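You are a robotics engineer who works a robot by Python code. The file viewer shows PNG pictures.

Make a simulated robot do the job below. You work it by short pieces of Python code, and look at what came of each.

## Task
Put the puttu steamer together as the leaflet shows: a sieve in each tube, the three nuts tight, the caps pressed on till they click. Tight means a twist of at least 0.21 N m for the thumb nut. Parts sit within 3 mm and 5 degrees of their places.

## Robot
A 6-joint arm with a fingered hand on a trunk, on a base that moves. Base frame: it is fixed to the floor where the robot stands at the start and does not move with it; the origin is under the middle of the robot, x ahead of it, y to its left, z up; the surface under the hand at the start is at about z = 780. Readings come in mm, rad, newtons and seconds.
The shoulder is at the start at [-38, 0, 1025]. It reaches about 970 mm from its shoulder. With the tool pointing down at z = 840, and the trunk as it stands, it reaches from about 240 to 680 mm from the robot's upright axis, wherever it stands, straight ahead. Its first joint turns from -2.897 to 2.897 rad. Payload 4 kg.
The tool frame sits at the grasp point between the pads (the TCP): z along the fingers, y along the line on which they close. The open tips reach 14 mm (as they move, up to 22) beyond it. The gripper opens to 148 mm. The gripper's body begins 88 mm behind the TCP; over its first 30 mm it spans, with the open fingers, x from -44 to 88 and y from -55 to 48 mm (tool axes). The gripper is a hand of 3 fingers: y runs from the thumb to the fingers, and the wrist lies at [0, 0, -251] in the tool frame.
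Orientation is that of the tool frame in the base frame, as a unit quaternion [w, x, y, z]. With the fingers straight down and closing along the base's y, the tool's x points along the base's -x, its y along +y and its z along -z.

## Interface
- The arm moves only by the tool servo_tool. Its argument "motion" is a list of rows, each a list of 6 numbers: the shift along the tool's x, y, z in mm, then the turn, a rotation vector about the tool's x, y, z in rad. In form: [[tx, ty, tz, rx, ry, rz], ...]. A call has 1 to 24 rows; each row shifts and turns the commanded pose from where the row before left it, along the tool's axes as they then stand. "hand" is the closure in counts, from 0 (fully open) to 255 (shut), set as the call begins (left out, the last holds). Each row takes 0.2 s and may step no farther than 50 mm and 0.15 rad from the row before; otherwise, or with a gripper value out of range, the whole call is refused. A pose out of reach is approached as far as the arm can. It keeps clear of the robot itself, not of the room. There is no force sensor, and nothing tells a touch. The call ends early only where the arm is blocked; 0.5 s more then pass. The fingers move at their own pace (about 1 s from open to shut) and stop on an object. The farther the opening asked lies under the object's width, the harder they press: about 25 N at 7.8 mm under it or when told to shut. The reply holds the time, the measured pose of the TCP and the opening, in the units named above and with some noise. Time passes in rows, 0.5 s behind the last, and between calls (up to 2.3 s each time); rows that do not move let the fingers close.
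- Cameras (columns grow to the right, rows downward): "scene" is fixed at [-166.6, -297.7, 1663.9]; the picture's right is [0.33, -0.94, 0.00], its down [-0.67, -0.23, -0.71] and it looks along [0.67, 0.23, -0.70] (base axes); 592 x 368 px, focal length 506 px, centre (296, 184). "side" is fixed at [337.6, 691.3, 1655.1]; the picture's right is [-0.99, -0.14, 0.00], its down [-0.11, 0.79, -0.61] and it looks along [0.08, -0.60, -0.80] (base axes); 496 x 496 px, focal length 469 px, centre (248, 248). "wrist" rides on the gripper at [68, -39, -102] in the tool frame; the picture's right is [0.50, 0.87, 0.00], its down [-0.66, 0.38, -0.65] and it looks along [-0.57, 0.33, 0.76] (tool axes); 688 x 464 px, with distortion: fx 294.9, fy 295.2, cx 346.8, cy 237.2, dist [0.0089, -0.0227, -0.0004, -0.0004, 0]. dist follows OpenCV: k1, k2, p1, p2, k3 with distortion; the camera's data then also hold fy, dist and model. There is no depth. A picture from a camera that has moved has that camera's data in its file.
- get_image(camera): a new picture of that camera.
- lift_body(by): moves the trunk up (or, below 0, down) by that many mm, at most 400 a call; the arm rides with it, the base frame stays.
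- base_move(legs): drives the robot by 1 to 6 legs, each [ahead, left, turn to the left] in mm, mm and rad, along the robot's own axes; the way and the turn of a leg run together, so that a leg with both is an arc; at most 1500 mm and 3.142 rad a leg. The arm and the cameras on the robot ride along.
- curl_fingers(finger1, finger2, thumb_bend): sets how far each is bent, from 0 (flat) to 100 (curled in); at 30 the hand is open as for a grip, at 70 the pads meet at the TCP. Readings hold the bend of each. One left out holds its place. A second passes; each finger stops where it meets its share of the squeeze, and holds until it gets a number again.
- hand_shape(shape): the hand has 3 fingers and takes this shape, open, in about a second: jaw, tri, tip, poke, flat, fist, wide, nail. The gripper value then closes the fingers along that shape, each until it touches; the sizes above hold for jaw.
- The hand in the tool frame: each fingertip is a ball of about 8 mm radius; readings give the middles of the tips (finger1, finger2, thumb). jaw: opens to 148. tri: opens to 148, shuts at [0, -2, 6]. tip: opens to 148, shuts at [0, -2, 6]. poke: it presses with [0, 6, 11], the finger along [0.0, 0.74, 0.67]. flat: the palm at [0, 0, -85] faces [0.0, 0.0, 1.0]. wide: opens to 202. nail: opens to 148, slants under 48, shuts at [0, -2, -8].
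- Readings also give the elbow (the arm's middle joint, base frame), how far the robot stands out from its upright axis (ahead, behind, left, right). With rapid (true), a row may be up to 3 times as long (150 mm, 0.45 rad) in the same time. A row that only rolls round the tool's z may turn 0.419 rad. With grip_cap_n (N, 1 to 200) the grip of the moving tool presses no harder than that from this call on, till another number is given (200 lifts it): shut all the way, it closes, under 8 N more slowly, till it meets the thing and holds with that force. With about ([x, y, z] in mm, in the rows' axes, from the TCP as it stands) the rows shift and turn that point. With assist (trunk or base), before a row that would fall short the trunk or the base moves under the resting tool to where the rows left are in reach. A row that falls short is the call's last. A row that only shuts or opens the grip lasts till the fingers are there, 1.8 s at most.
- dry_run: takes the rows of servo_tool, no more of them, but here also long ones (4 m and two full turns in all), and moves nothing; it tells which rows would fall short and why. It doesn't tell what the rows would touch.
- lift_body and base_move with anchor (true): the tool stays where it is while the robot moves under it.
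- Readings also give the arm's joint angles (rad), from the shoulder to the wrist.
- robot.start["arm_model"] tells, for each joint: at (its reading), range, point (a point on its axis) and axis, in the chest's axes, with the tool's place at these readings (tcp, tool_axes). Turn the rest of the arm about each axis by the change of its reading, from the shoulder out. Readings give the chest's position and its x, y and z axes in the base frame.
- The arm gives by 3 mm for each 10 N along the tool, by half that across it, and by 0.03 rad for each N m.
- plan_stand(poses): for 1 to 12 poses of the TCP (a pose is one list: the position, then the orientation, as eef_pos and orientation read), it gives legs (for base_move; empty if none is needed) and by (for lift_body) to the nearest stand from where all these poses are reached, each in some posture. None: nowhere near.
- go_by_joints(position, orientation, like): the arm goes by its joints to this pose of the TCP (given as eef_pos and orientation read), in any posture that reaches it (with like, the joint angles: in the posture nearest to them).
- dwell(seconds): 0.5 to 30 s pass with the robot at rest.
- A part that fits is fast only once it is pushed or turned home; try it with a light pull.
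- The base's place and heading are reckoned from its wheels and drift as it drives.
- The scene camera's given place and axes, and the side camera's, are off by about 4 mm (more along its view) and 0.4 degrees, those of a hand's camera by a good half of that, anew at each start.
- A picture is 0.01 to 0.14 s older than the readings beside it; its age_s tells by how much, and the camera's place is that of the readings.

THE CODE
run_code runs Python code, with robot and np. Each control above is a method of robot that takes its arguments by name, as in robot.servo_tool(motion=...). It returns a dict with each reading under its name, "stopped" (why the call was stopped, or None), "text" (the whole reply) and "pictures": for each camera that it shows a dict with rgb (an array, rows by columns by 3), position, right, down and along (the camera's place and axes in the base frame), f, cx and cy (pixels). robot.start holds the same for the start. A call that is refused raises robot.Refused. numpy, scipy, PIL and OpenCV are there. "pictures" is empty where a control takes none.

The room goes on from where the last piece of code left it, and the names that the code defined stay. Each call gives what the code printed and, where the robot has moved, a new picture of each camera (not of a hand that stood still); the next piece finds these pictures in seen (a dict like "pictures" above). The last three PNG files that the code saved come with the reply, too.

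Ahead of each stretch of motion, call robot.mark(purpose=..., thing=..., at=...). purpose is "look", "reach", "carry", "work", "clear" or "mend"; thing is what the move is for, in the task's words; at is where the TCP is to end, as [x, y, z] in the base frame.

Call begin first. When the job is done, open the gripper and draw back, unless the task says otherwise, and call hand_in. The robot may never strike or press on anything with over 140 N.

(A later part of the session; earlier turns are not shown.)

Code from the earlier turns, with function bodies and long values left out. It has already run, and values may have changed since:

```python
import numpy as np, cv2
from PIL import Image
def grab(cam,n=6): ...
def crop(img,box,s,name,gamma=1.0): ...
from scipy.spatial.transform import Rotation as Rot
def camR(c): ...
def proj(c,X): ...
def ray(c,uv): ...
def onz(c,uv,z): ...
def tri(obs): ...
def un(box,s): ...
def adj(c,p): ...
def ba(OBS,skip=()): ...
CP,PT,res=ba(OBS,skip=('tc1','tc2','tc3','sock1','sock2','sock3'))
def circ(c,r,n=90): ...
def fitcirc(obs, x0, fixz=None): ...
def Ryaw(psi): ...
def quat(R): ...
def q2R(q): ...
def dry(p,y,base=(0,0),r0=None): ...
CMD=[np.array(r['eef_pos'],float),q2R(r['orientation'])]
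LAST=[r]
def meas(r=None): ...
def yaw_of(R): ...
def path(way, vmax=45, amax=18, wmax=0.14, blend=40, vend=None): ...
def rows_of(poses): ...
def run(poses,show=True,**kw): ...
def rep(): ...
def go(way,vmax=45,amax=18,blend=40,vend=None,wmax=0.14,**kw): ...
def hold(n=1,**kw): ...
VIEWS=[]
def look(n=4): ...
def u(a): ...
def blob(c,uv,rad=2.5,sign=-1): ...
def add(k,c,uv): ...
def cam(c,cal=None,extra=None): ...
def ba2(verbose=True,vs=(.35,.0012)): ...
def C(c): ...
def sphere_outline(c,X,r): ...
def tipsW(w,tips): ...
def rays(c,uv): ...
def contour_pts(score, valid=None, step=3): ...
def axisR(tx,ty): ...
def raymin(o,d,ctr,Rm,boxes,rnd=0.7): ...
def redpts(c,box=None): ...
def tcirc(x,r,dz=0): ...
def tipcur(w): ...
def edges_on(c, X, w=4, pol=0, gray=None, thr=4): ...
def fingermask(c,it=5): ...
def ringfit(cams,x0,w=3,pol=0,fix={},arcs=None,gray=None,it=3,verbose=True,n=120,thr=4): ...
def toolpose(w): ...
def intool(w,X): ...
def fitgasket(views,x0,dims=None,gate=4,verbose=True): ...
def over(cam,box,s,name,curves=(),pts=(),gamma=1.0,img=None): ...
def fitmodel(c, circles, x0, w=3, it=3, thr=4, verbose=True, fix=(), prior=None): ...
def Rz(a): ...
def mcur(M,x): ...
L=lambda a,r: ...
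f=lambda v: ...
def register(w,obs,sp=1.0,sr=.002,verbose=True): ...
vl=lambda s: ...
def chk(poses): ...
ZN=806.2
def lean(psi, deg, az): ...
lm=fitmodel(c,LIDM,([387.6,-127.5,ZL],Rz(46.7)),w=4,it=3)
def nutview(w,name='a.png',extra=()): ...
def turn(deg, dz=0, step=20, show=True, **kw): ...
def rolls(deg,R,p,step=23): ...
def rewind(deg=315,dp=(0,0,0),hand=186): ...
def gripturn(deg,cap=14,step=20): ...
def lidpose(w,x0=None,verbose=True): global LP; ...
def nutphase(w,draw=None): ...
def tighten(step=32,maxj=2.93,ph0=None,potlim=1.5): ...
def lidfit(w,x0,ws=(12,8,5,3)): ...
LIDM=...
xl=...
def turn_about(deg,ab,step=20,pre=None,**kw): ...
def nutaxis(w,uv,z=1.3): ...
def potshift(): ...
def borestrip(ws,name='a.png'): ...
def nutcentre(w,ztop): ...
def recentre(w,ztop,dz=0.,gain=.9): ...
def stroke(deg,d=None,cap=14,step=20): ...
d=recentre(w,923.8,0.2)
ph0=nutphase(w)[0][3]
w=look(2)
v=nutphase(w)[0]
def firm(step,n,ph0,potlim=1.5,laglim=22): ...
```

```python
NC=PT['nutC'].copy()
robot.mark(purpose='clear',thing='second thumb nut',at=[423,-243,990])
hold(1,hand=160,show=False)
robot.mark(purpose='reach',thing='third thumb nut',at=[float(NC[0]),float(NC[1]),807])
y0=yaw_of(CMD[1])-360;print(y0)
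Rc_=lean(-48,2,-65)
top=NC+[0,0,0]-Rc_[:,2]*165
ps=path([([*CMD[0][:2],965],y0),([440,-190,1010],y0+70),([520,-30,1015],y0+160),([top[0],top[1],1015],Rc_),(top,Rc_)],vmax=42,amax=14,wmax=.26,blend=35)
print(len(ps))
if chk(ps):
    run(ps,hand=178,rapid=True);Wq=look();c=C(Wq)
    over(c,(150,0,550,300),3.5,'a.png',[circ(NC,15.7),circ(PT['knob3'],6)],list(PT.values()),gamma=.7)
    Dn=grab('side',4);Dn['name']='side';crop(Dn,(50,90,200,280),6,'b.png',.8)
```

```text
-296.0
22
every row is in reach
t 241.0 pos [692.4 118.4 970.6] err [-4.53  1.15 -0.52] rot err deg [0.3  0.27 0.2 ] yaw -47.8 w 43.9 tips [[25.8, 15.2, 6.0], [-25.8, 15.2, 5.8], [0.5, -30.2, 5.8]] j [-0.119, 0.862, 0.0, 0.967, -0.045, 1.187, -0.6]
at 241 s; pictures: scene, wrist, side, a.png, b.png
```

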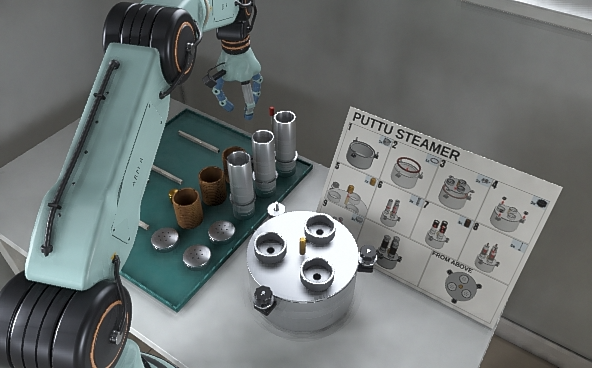

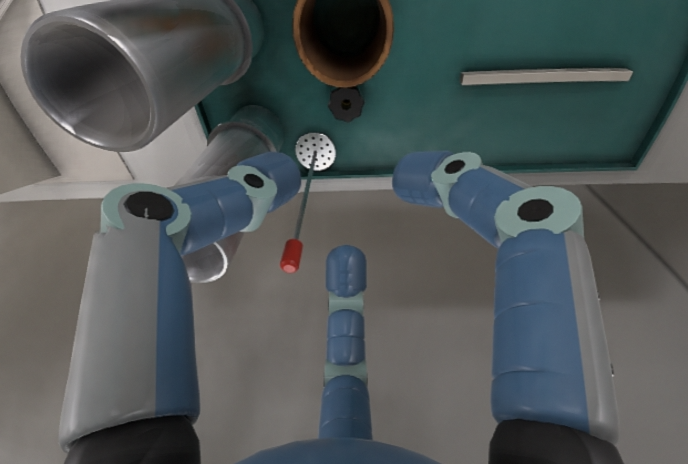

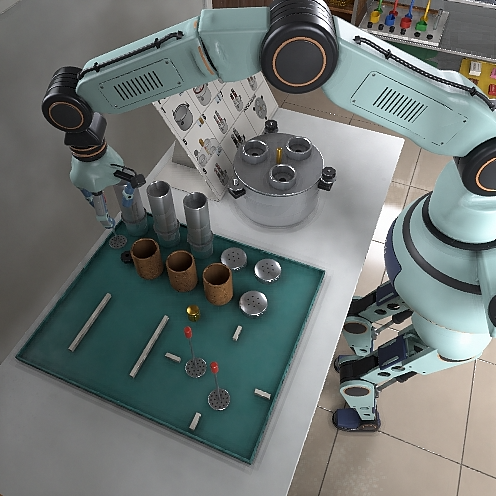

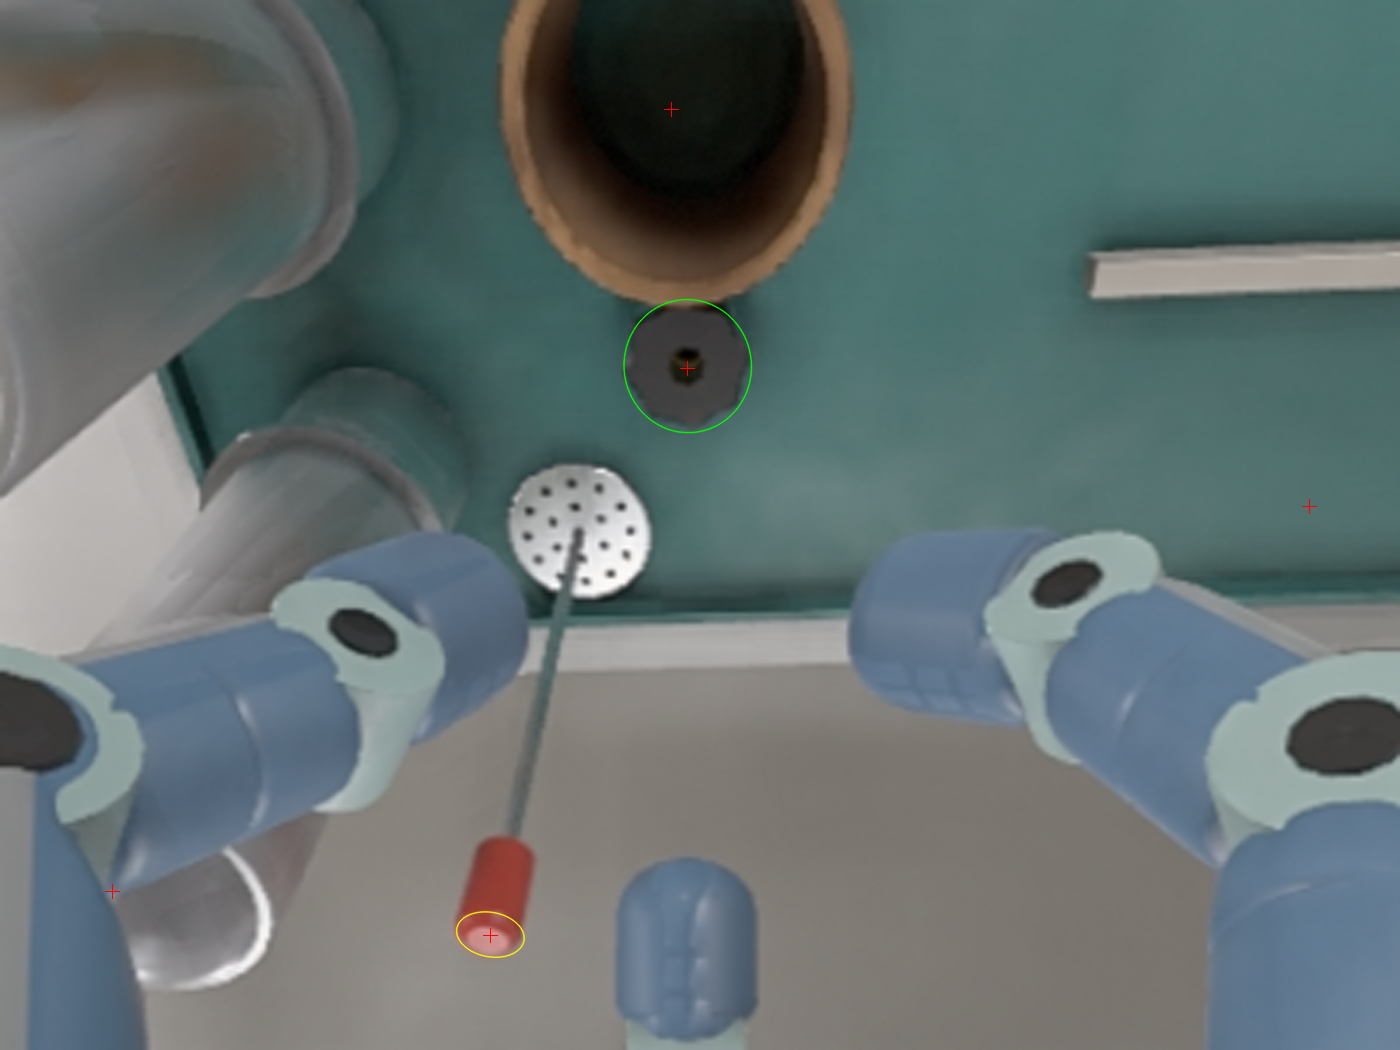

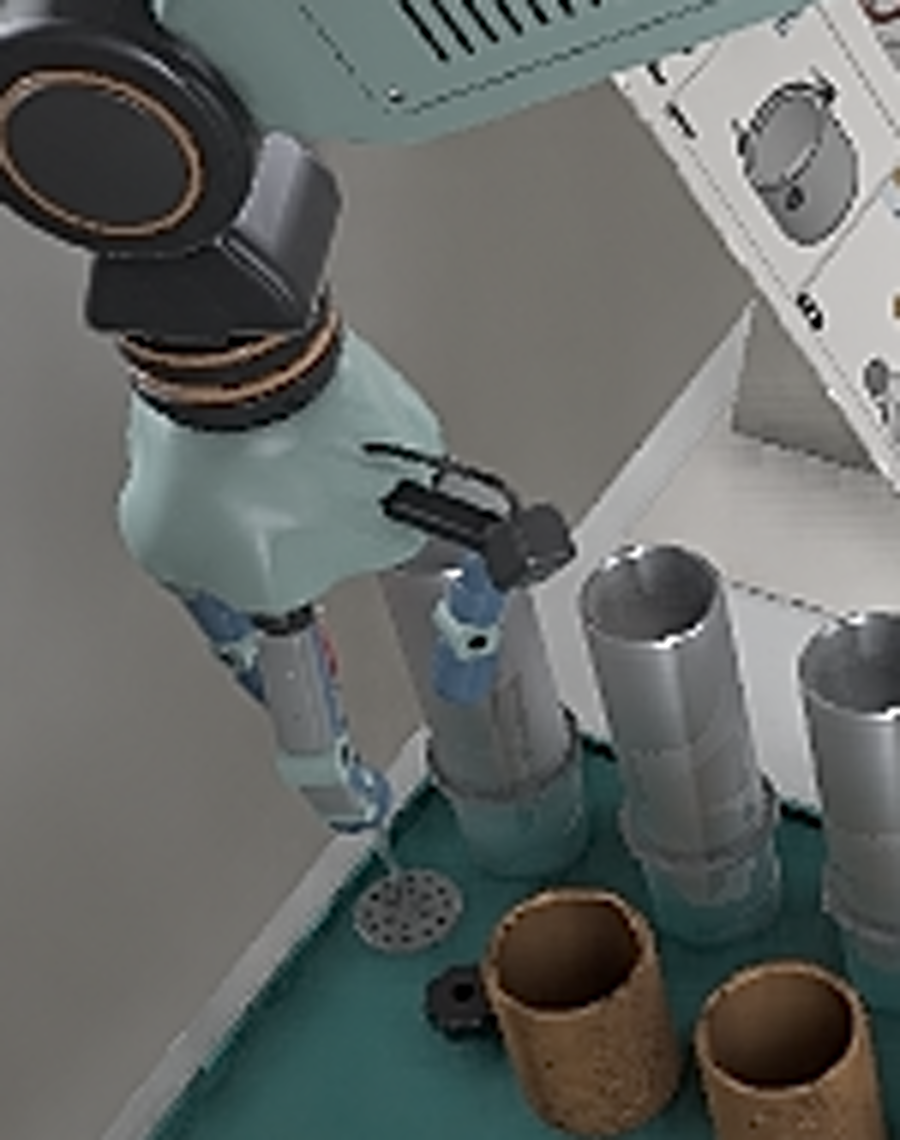

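```python
def rebase(w=None,rot=None):
    p=meas()[0] if w is None else (meas()[0]+toolpose(w)[0])/2
    CMD[0]=p.copy()
    if rot is not None:CMD[1]=Rot.from_rotvec(np.radians(rot)).as_matrix()@CMD[1]
print(np.degrees(Rot.from_matrix(toolpose(Wq)[1]@CMD[1].T).as_rotvec()),toolpose(Wq)[0])
X=onz(c,un((150,0),3.5)(687,367),ZN);print(X)
rebase(Wq,(.2,.3,.1))
tgt=np.r_[(X[:2]+NC[:2])/2,ZN+.5]
go([(tgt-Rc_[:,2]*110,Rc_),(tgt-Rc_[:,2]*28,Rc_)],vmax=22,amax=8)
w=look(2);print(toolpose(w)[0])
Dn=grab('side',4);Dn['name']='side';Sn=grab('scene',4);Sn['name']='scene'
over(C(Dn),(60,140,190,280),7,'a.png',[],[PT['knob3'],PT['sl3']],gamma=.8);over(C(Sn),(200,70,310,180),8,'b.png',[],[PT['knob3'],PT['tube3']],gamma=.8);
```

```text
[0.16 0.3  0.28] [693.18 118.09 971.45]
[699.05 112.08 806.2 ]
t 243.1 pos [700.7 111.6 833.4] err [ 1.91 -1.34 -1.28] rot err deg [0.3  0.27 0.2 ] yaw -47.8 w 43.9 tips [[25.8, 15.2, 6.0], [-25.8, 15.2, 5.8], [0.5, -30.2, 5.8]] j [-0.106, 1.079, 0.0, 0.939, -0.049, 0.997, -0.602]
[700.62 113.3  833.38]
at 243 s; pictures: scene, wrist, side, a.png, b.png
```

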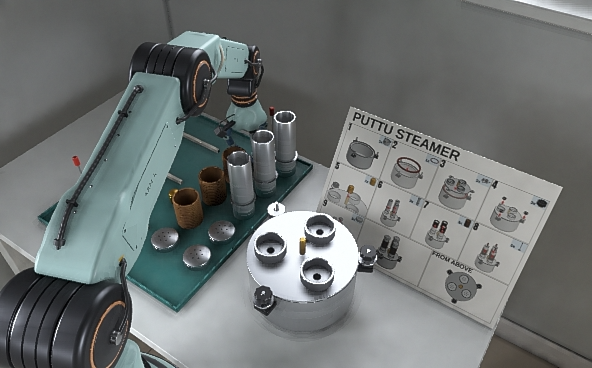

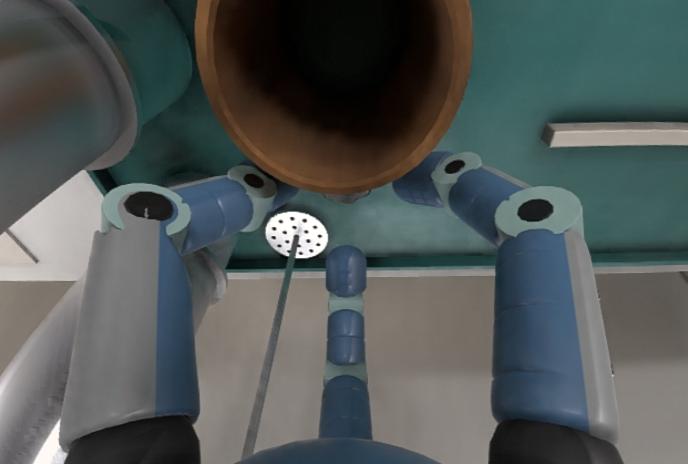

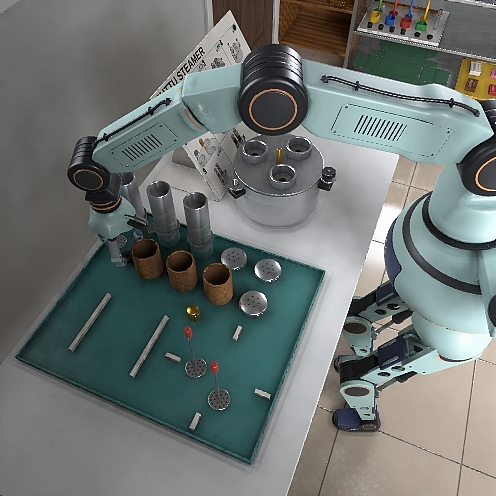

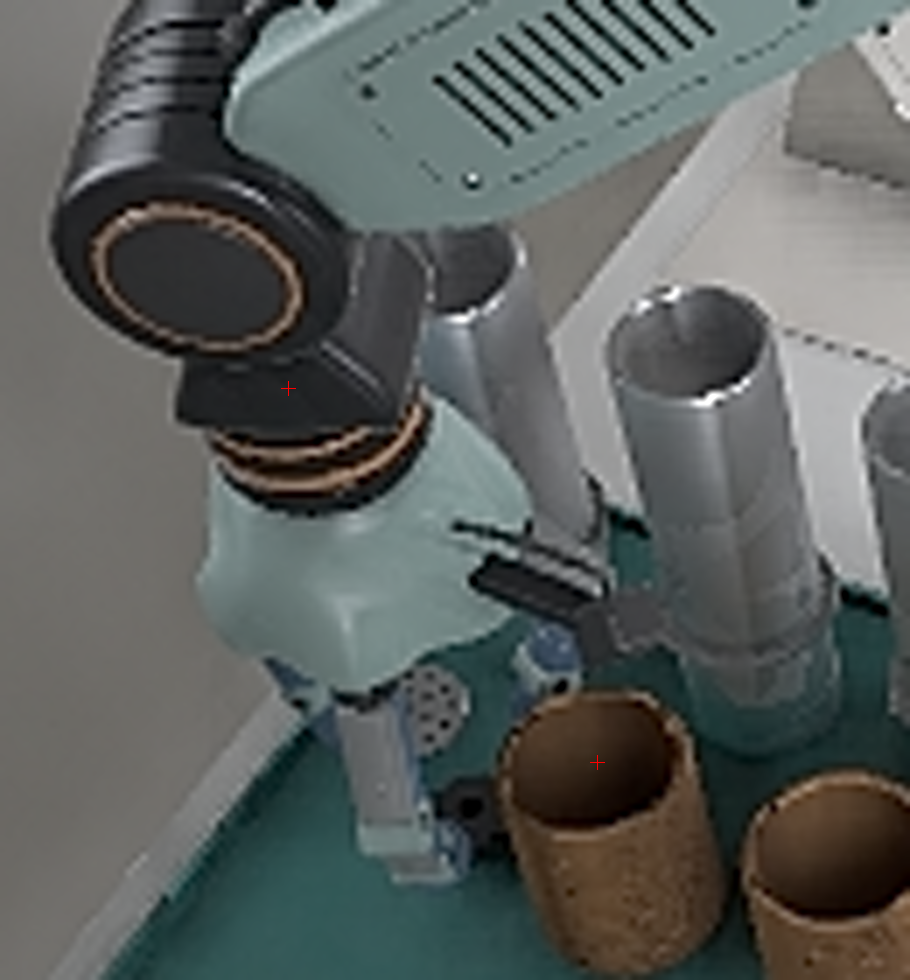

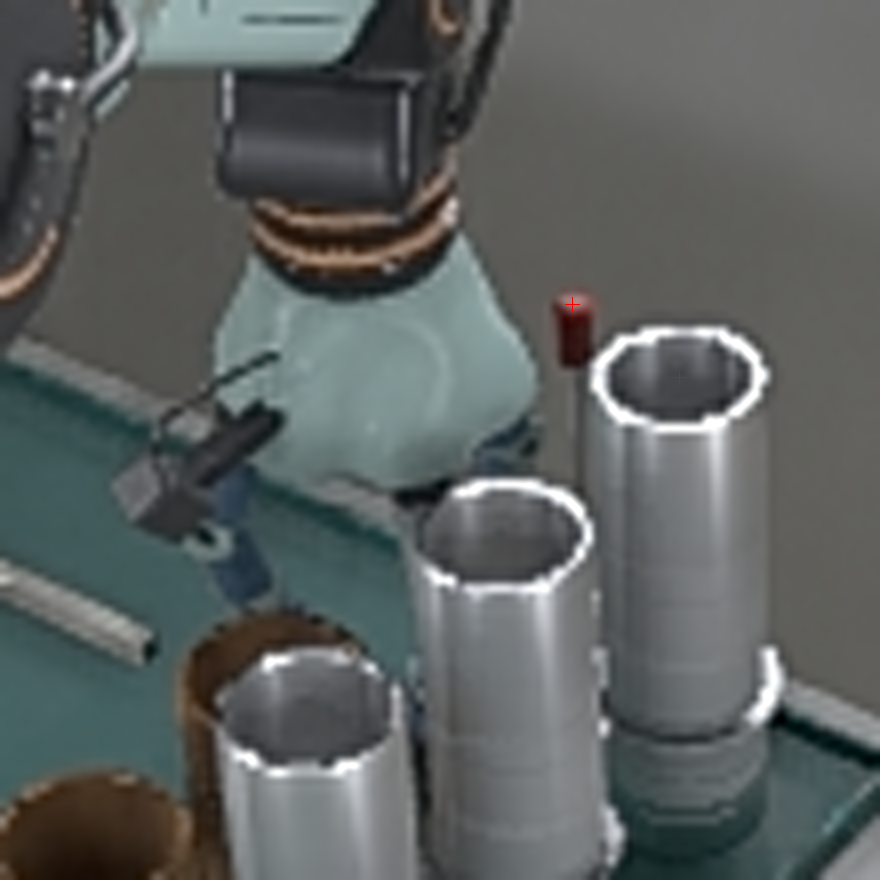

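```python
e=(meas()[0]+toolpose(w)[0])/2-CMD[0];print(e)
T=tgt-e*[.8,.8,.6]
go([(T-Rc_[:,2]*12,Rc_),(T,Rc_)],vmax=10,amax=6,blend=4)
hold(1,hand=255,grip_cap_n=14)
robot.mark(purpose='carry',thing='third thumb nut',at=[472,-44,930])
go([(T-Rc_[:,2]*75,Rc_)],vmax=16,amax=6)
w=look(2);print(nutphase(w));nutview(w);
```

```text
[ 1.87 -0.49 -1.29]
t 244.1 pos [697.5 114.  805.9] err [-0.21  1.55 -1.58] rot err deg [0.3  0.27 0.2 ] yaw -47.8 w 43.9 tips [[25.8, 15.2, 6.0], [-25.8, 15.2, 5.8], [0.5, -30.2, 5.8]] j [-0.106, 1.122, 0.0, 0.934, -0.051, 0.96, -0.599]
t 245.4 pos [697.6 114.1 806.2] err [-0.11  1.65 -1.28] rot err deg [0.3  0.27 0.2 ] yaw -47.8 w 25.4 tips [[19.1, 11.1, 5.2], [-17.2, 10.5, 5.6], [0.1, -18.5, 4.8]] j [-0.108, 1.121, 0.0, 0.935, -0.051, 0.96, -0.6]
t 247.1 pos [698.8 115.7 881.8] err [ 2.19  0.88 -0.63] rot err deg [0.25 0.16 0.2 ] yaw -47.8 w 25.2 tips [[19.7, 10.8, 6.4], [-17.2, 10.5, 5.6], [0.4, -17.6, 5.8]] j [-0.112, 0.991, 0.0, 0.972, -0.047, 1.051, -0.6]
(array([ 2.24,  1.96, -0.75, -9.97]), np.float64(-58.440671393669085))
at 247 s; pictures: scene, wrist, side, a.png
```

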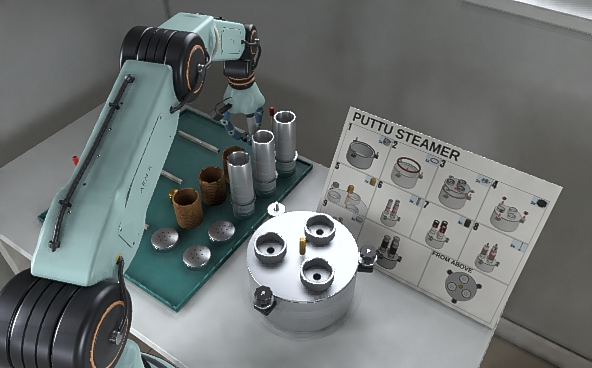

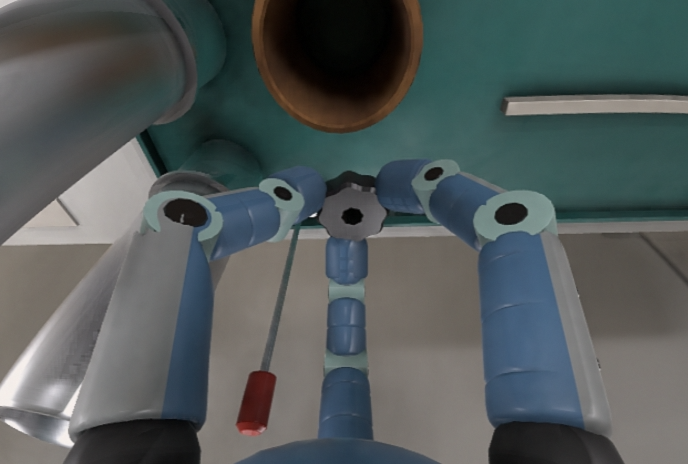

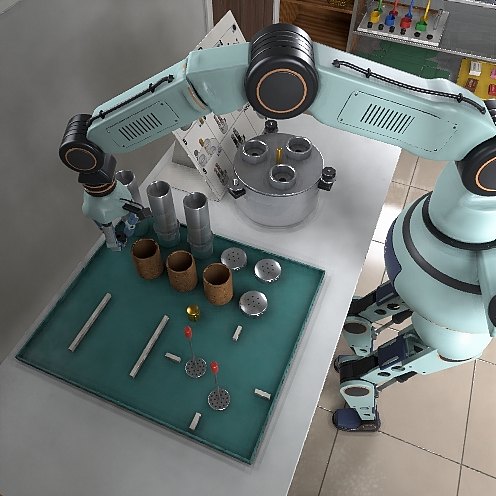

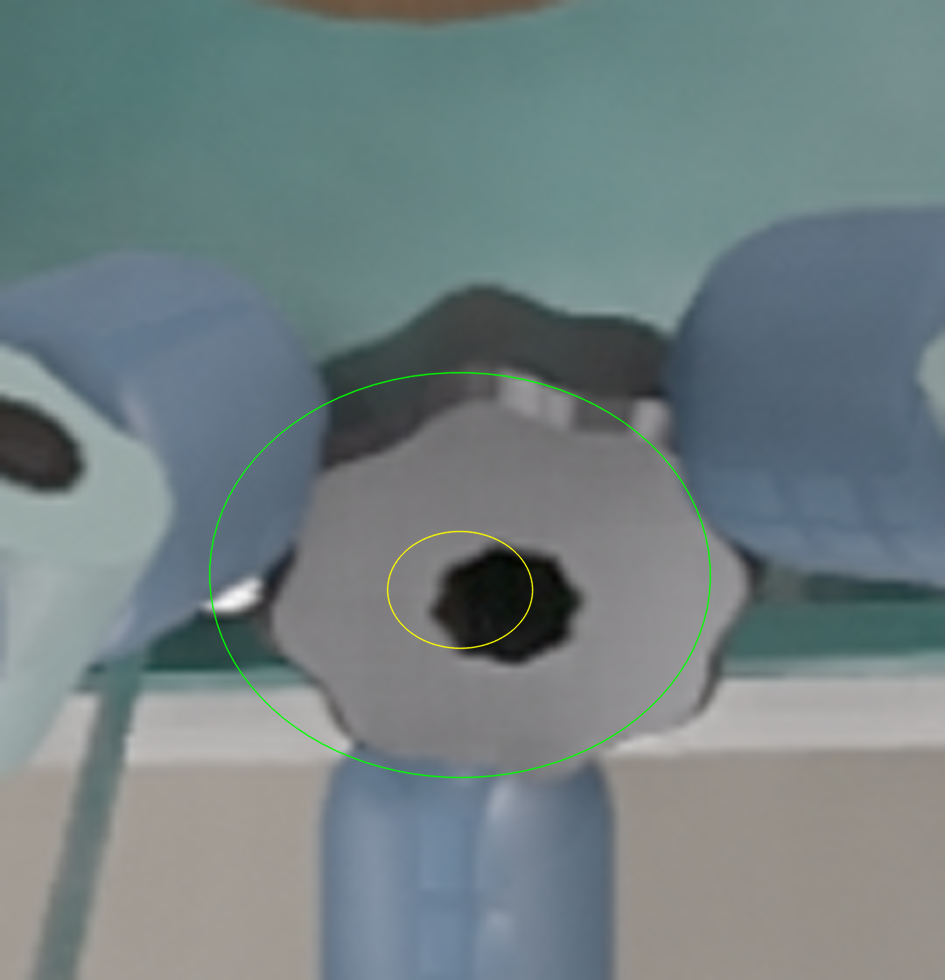

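```python
import inspect
from PIL import Image
s=grab('scene',4);d=grab('side',4);w=look(3)
Image.fromarray(s['rgb'].astype(np.uint8)).resize((1184,736),Image.LANCZOS).save('s.png')
Image.fromarray(d['rgb'].astype(np.uint8)).resize((992,992),Image.LANCZOS).save('d.png')
Image.fromarray(w['rgb'].astype(np.uint8)).save('w.png')
print(LAST[0]['joint angles'])
```

```text
[-0.112, 0.991, 0.0, 0.972, -0.047, 1.051, -0.6]
at 247 s; pictures: s.png, d.png, w.png
```

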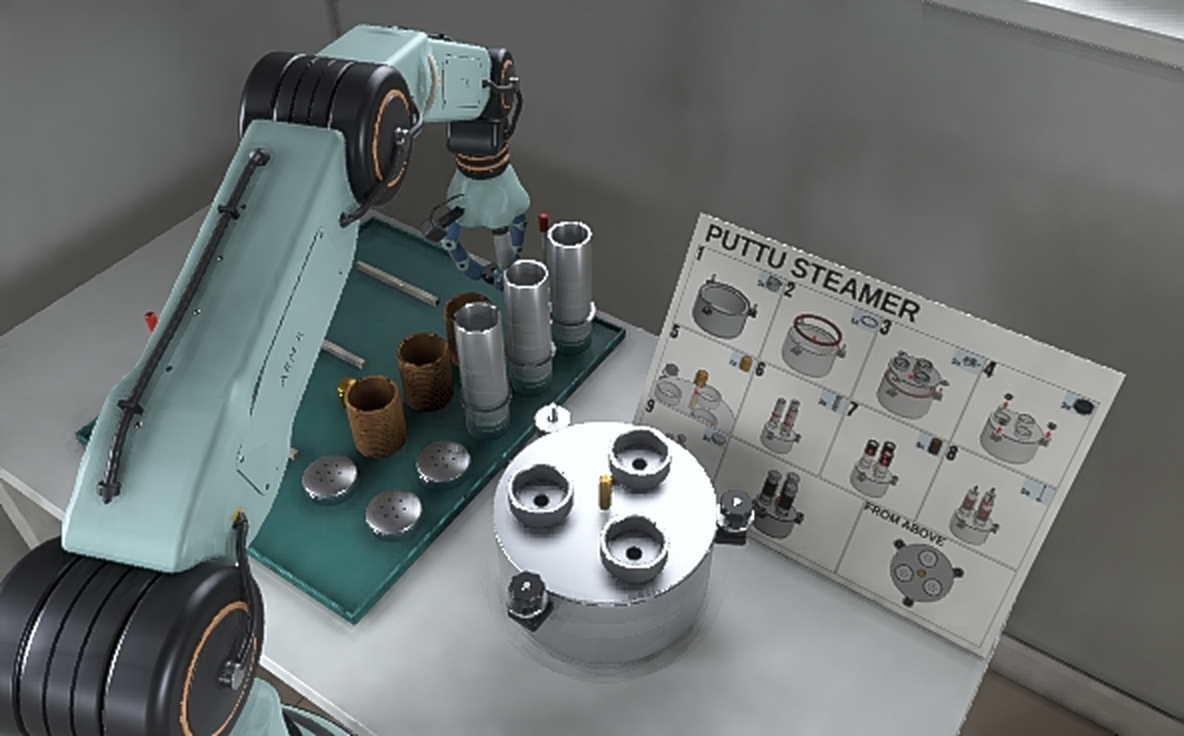

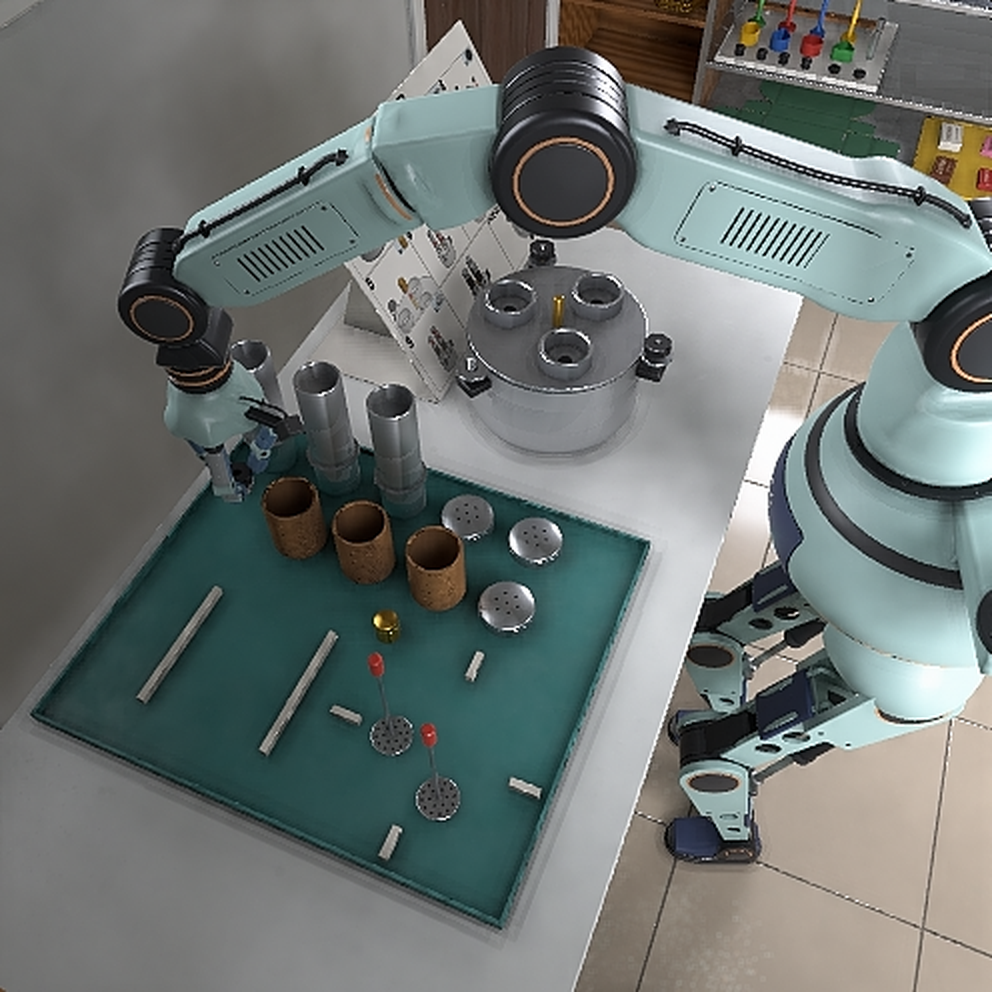

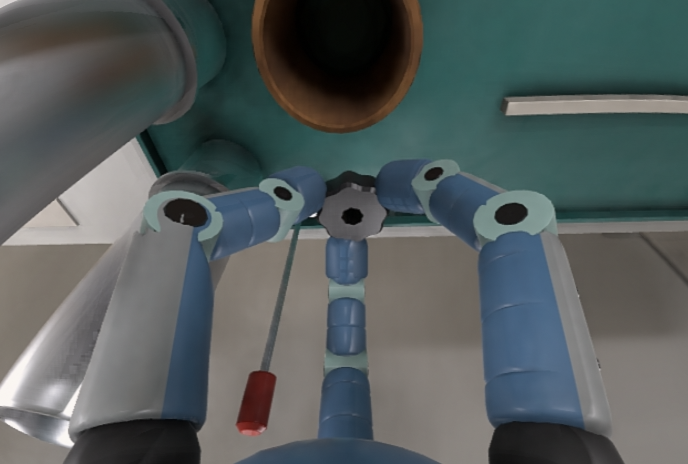

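```python
s['name']='scene';d['name']='side'
x=lm
for ww in (4,3,2): x=fitmodel([C(s),C(d)],LIDM,x,w=ww,it=2)
lm2=x
for a in (0,120,240): print(a,x[0]+x[1]@L(a,120.3))
st1=x[0]+x[1]@L(0,120.3)
over(C(s),(230,190,390,330),7,'a.png',[x[0]+circ(c_,r_,n_)@x[1].T for c_,r_,n_,_,_ in LIDM],pts=[np.r_[st1[:2],925.3]])
over(C(d),(215,110,345,230),8,'b.png',[x[0]+circ(c_,r_,n_)@x[1].T for c_,r_,n_,_,_ in LIDM],pts=[np.r_[st1[:2],925.3]])
p0,R0=CMD[0].copy(),CMD[1].copy()
p1=p0-R0[:,2]*125
tgt=np.r_[st1[:2]+[0,0],972]
way=[(p1,R0),((p1+np.r_[tgt[:2],1010])/2+[0,0,5],Ryaw(3)),(np.r_[tgt[:2],1005],Ryaw(48)),(tgt,Ryaw(52))]
ps=path(way,vmax=45,wmax=.14);print(len(ps),p1);chk(ps)
```

```text
fit [ 386.15 -128.04  905.94] tilt [ 0.53 -0.4 ] yaw 44.50 n 1294 med 0.62
fit [ 385.79 -128.07  906.44] tilt [ 0.34 -0.42] yaw 44.37 n 1229 med 0.42
fit [ 385.83 -128.09  906.41] tilt [ 0.43 -0.4 ] yaw 44.43 n 1232 med 0.43
0 [471.73 -43.88 907.65]
120 [269.95 -95.81 905.84]
240 [ 415.82 -244.59  905.75]
15 [ 694.76  118.77 1007.35]
every row is in reach
at 247 s; pictures: scene, wrist, side, a.png, b.png
```

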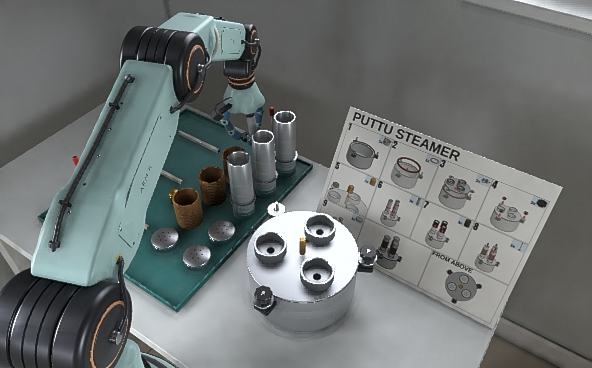

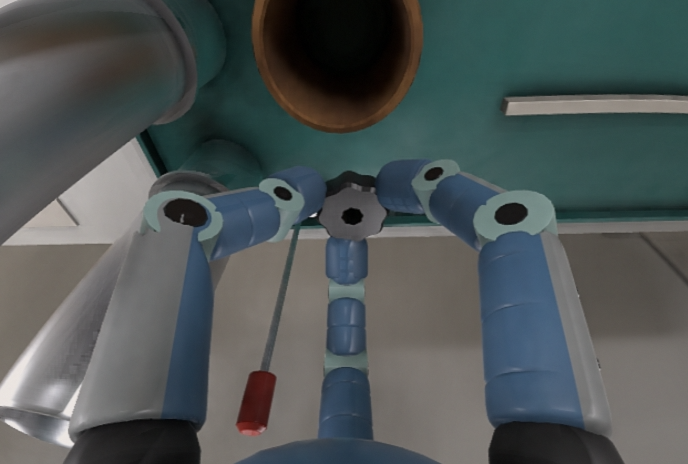

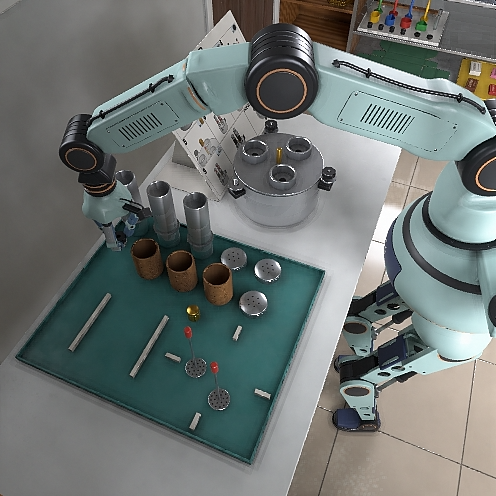

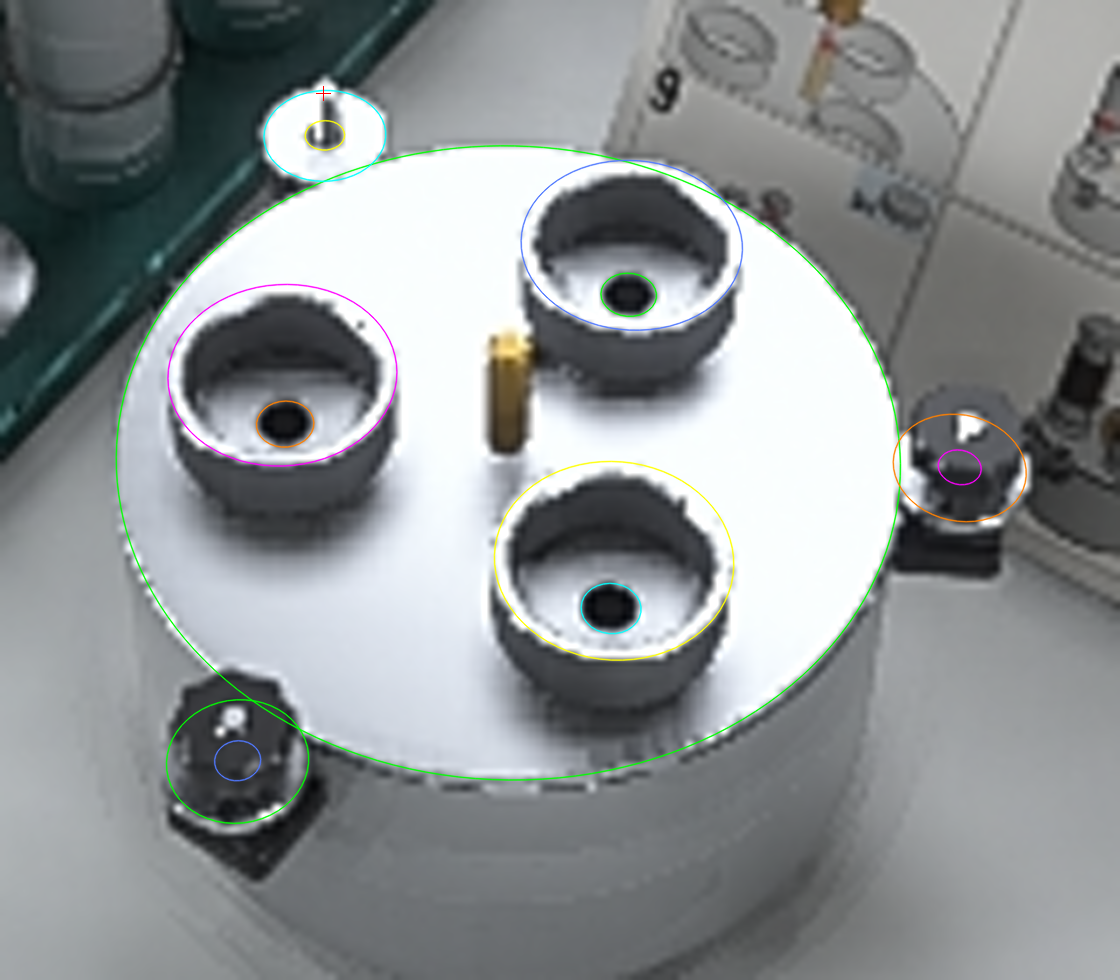

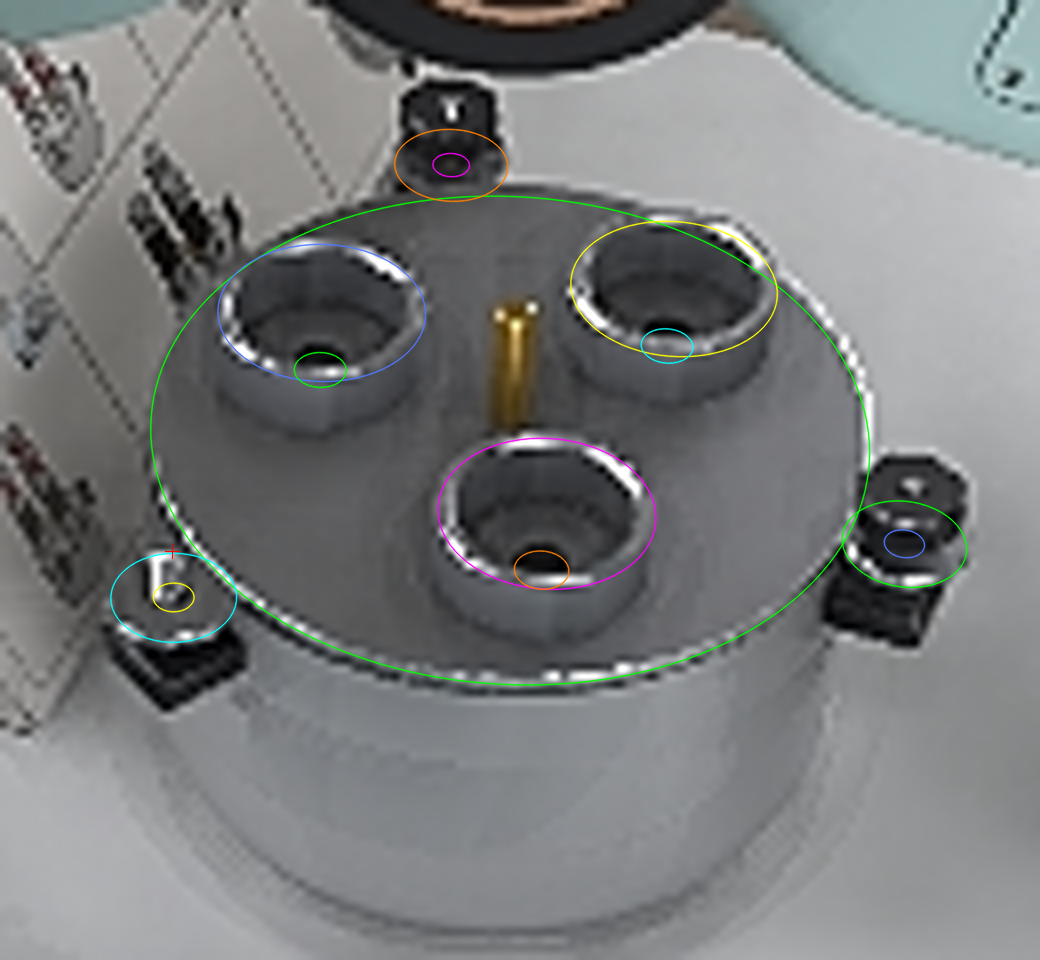

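```python
robot.mark(purpose='carry',thing='third thumb nut',at=[472,-44,930])
tgt=np.r_[472.3,-44.0,970]
way=[(p1,R0),((p1+np.r_[tgt[:2],1010])/2+[0,0,5],Ryaw(3)),(np.r_[tgt[:2],1005],Ryaw(48)),(tgt,Ryaw(52))]
go(way,blend=25)
w=look(4)
p,R=toolpose(w);print(p,yaw_of(R))
print(nutphase(w))
over(C(w),(250,60,450,270),5,'a.png',[circ(np.r_[tgt[:2],908],17.6),circ(np.r_[tgt[:2],925.3],3)],gamma=.7)
x=lidfit(w,lm2)
print(x[0]+x[1]@L(0,120.3))
```

```text
t 250.6 pos [474.3 -45.5 968.4] err [ 2.  -1.5 -1.6] rot err deg [0.16 0.22 0.36] yaw 52.4 w 25.5 tips [[20.5, 10.9, 5.5], [-17.6, 10.0, 5.7], [0.4, -17.6, 5.8]] j [0.208, 0.33, 0.0, 1.99, 0.04, 0.675, -1.881]
[474.92 -44.33 968.41] 52.34771826489033
(array([ 1.51,  2.54,  0.34, -9.4 ]), np.float64(-55.50154451467599))
fit [ 385.   -127.71  908.01] tilt [-0.29 -0.82] yaw 44.12 n 156 med 0.28
   lugs z [908.8, 906.2, 909.0] tool z 968.4 yaw 52
[471.35 -43.95 908.81]
at 251 s; pictures: scene, wrist, side, a.png
```

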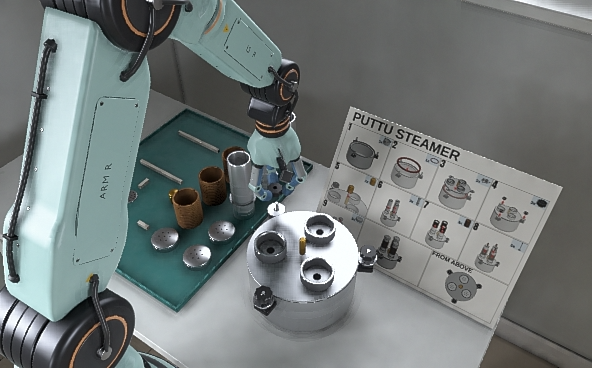

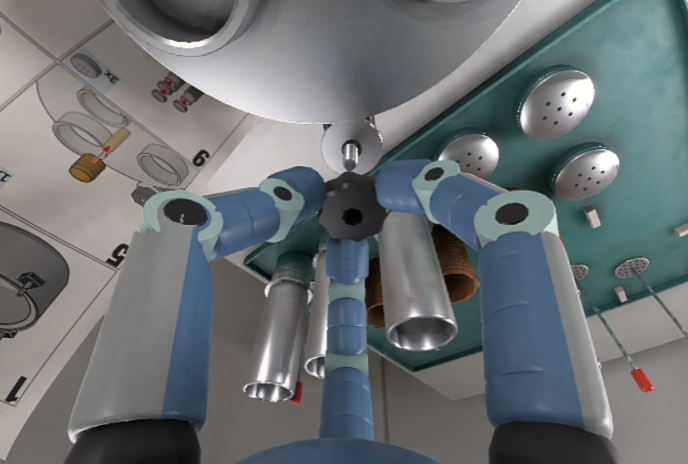

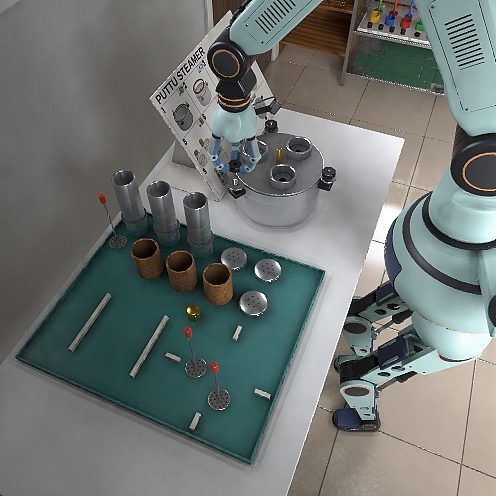

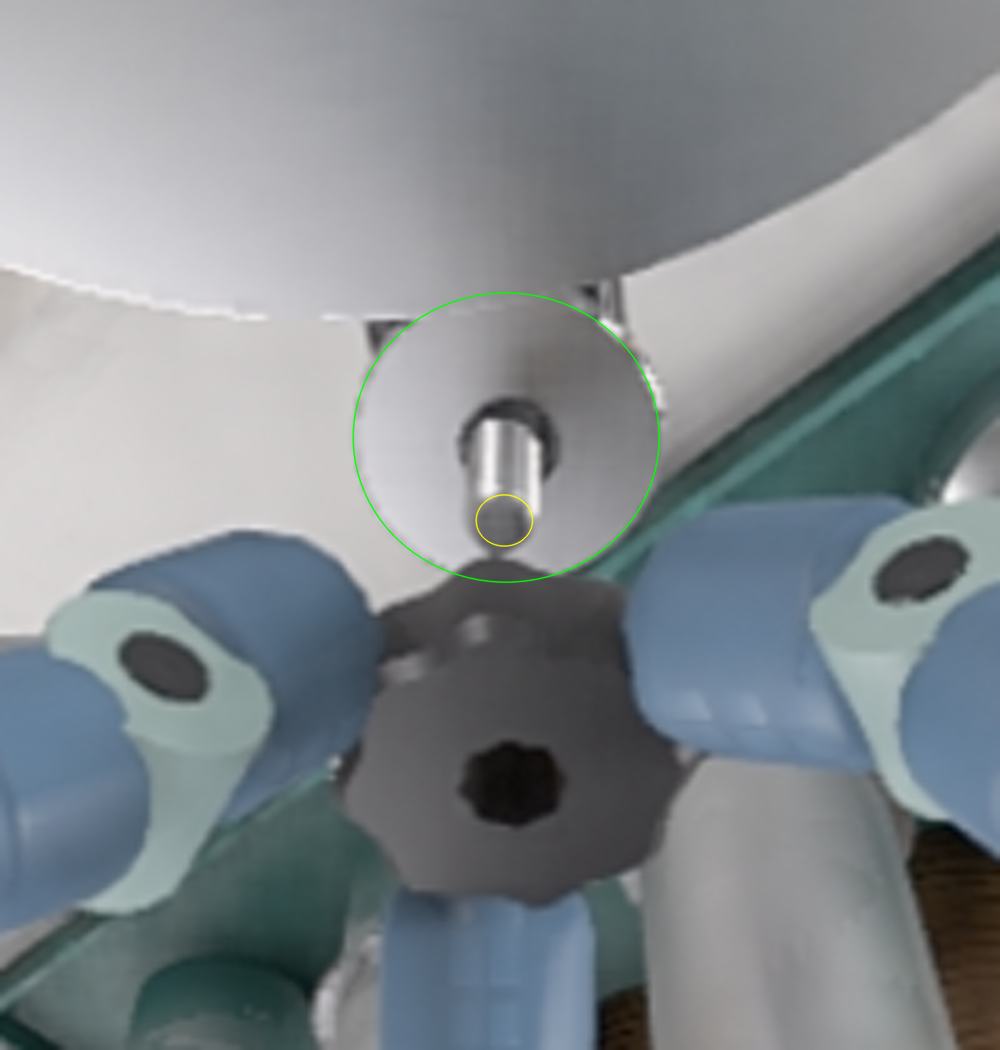

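```python
U=un((250,60,450,270),5)
S=onz(C(w),U(503,521),925.3);print('stud',S)
print('hole',nutaxis(w,U(512,784),z=.5))
ax=Rc_.T@[0,0,-1];print(ax)
nb=np.array([1.3,2.5,.5])+ax*12
p,R=toolpose(w);dxy=(S-(p+R@nb))[:2];print('dxy',dxy)
lidrel=lidfit(w,lm2);relS=S-(lidrel[0]+lidrel[1]@L(0,120.3));print(relS)
t=CMD[0]+np.r_[dxy,-24]
go([(t,Ryaw(52))],vmax=14,amax=8)
w2=look(5);p,R=toolpose(w2);print(p,p+R@nb,meas()[0]+R@nb)
x=lidfit(w2,lm2);print(x[0]+x[1]@L(0,120.3))
over(C(w2),(250,60,450,270),5,'a.png',[circ(np.r_[S[:2],908.3],17.6),circ(np.r_[S[:2],908.3],5.7),circ(S,3.9)],gamma=.7)
```

```text
stud [472.41 -44.03 925.3 ]
hole [1.34 2.6  0.44]
[0.03 0.01 1.  ]
dxy [-0.95 -2.11]
fit [ 385.   -127.71  908.01] tilt [-0.29 -0.82] yaw 44.12 n 156 med 0.28
   lugs z [908.8, 906.2, 909.0] tool z 968.4 yaw 52
[ 1.06 -0.08 16.49]
t 251.6 pos [472.  -47.6 945.2] err [ 0.65 -1.49 -0.8 ] rot err deg [0.16 0.22 0.36] yaw 52.4 w 25.5 tips [[20.5, 10.9, 5.5], [-17.6, 10.0, 5.7], [0.4, -17.6, 5.8]] j [0.215, 0.374, 0.0, 2.007, 0.045, 0.616, -1.892]
[472.76 -47.7  943.82] [471.2  -45.3  931.26] [470.44 -45.2  932.64]
fit [ 385.78 -128.54  905.53] tilt [ 0.92 -0.21] yaw 44.43 n 81 med 0.39
   lugs z [907.2, 905.6, 903.8] tool z 943.8 yaw 52
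[471.69 -44.33 907.19]
at 252 s; pictures: scene, wrist, side, a.png
```

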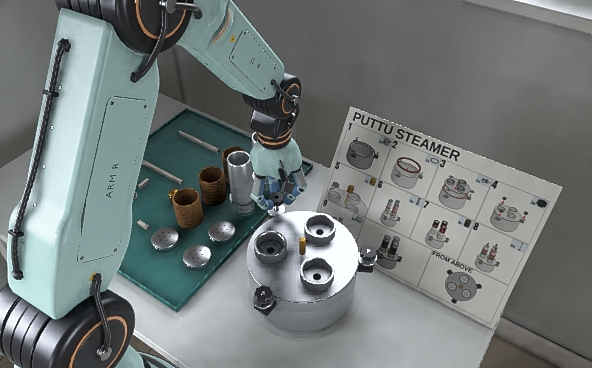

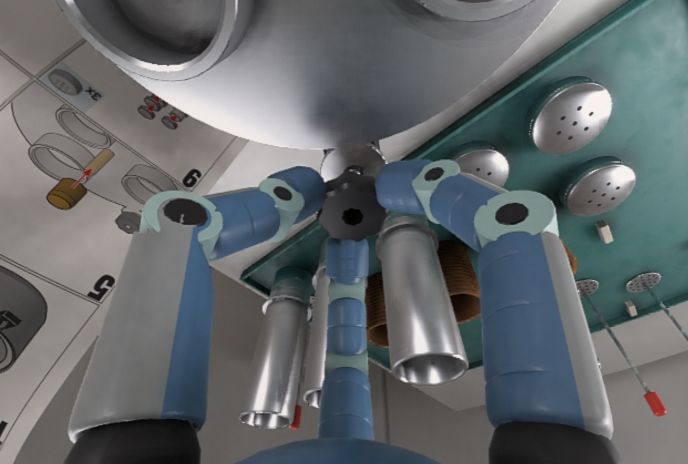

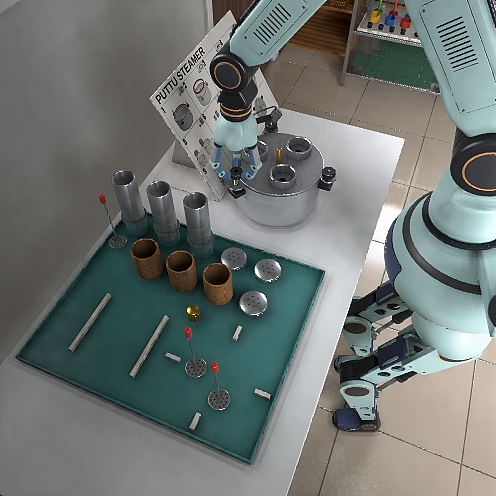

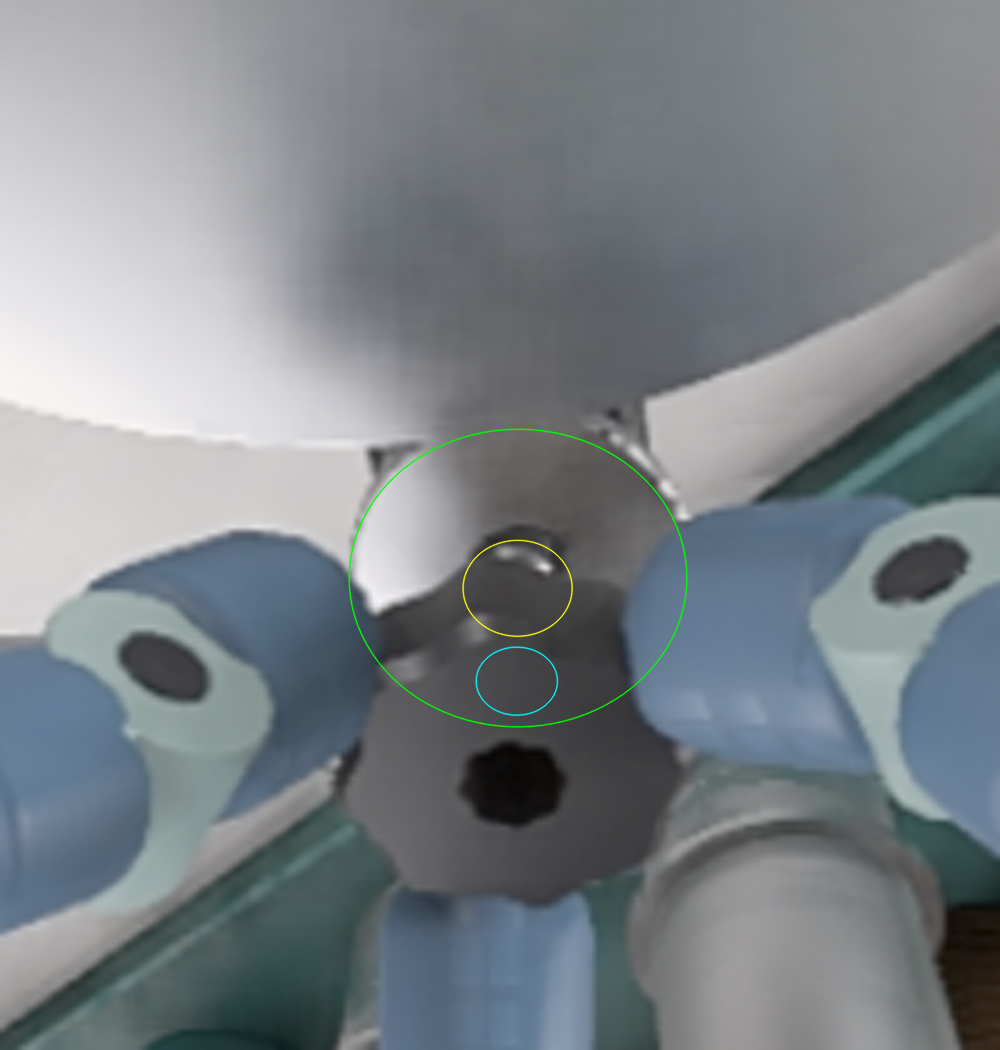

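```python
Rl=Rz(44.3)
res=[]
for ww,zt in ((w,968.5),(w2,944.6)):
    p,R=toolpose(ww);zl=908.3+(p[2]-zt)
    x=(np.r_[385.8,-128,zl],Rl)
    for k in (8,4,2): x=fitmodel(C(ww),LIDM,x,w=k,it=2,fix=(2,3,4),verbose=(k==2))
    lug=x[0]+x[1]@L(0,120.3);res.append((lug-p)[:2]);print('lug - tcp',lug-p)
p,R=toolpose(w);off=(S-p)[:2]-res[0]
print('stud-lug',off,'stud - nut bottom now',res[1]+off-(R@nb)[:2])
over(C(w2),(30,0,600,270),2.4,'a.png',[x[0]+circ(c_,r_,n_)@x[1].T for c_,r_,n_,_,_ in LIDM],gamma=.7)
```

```text
fit [ 385.51 -128.02  908.21] tilt [-0.  0.] yaw 44.22 n 155 med 0.48
lug - tcp [ -3.19   0.22 -60.2 ]
fit [ 384.98 -128.45  907.52] tilt [-0.  0.] yaw 44.31 n 72 med 0.45
lug - tcp [ -1.69   3.28 -36.3 ]
stud-lug [0.69 0.08] stud - nut bottom now [0.56 0.96]
at 252 s; pictures: a.png
```

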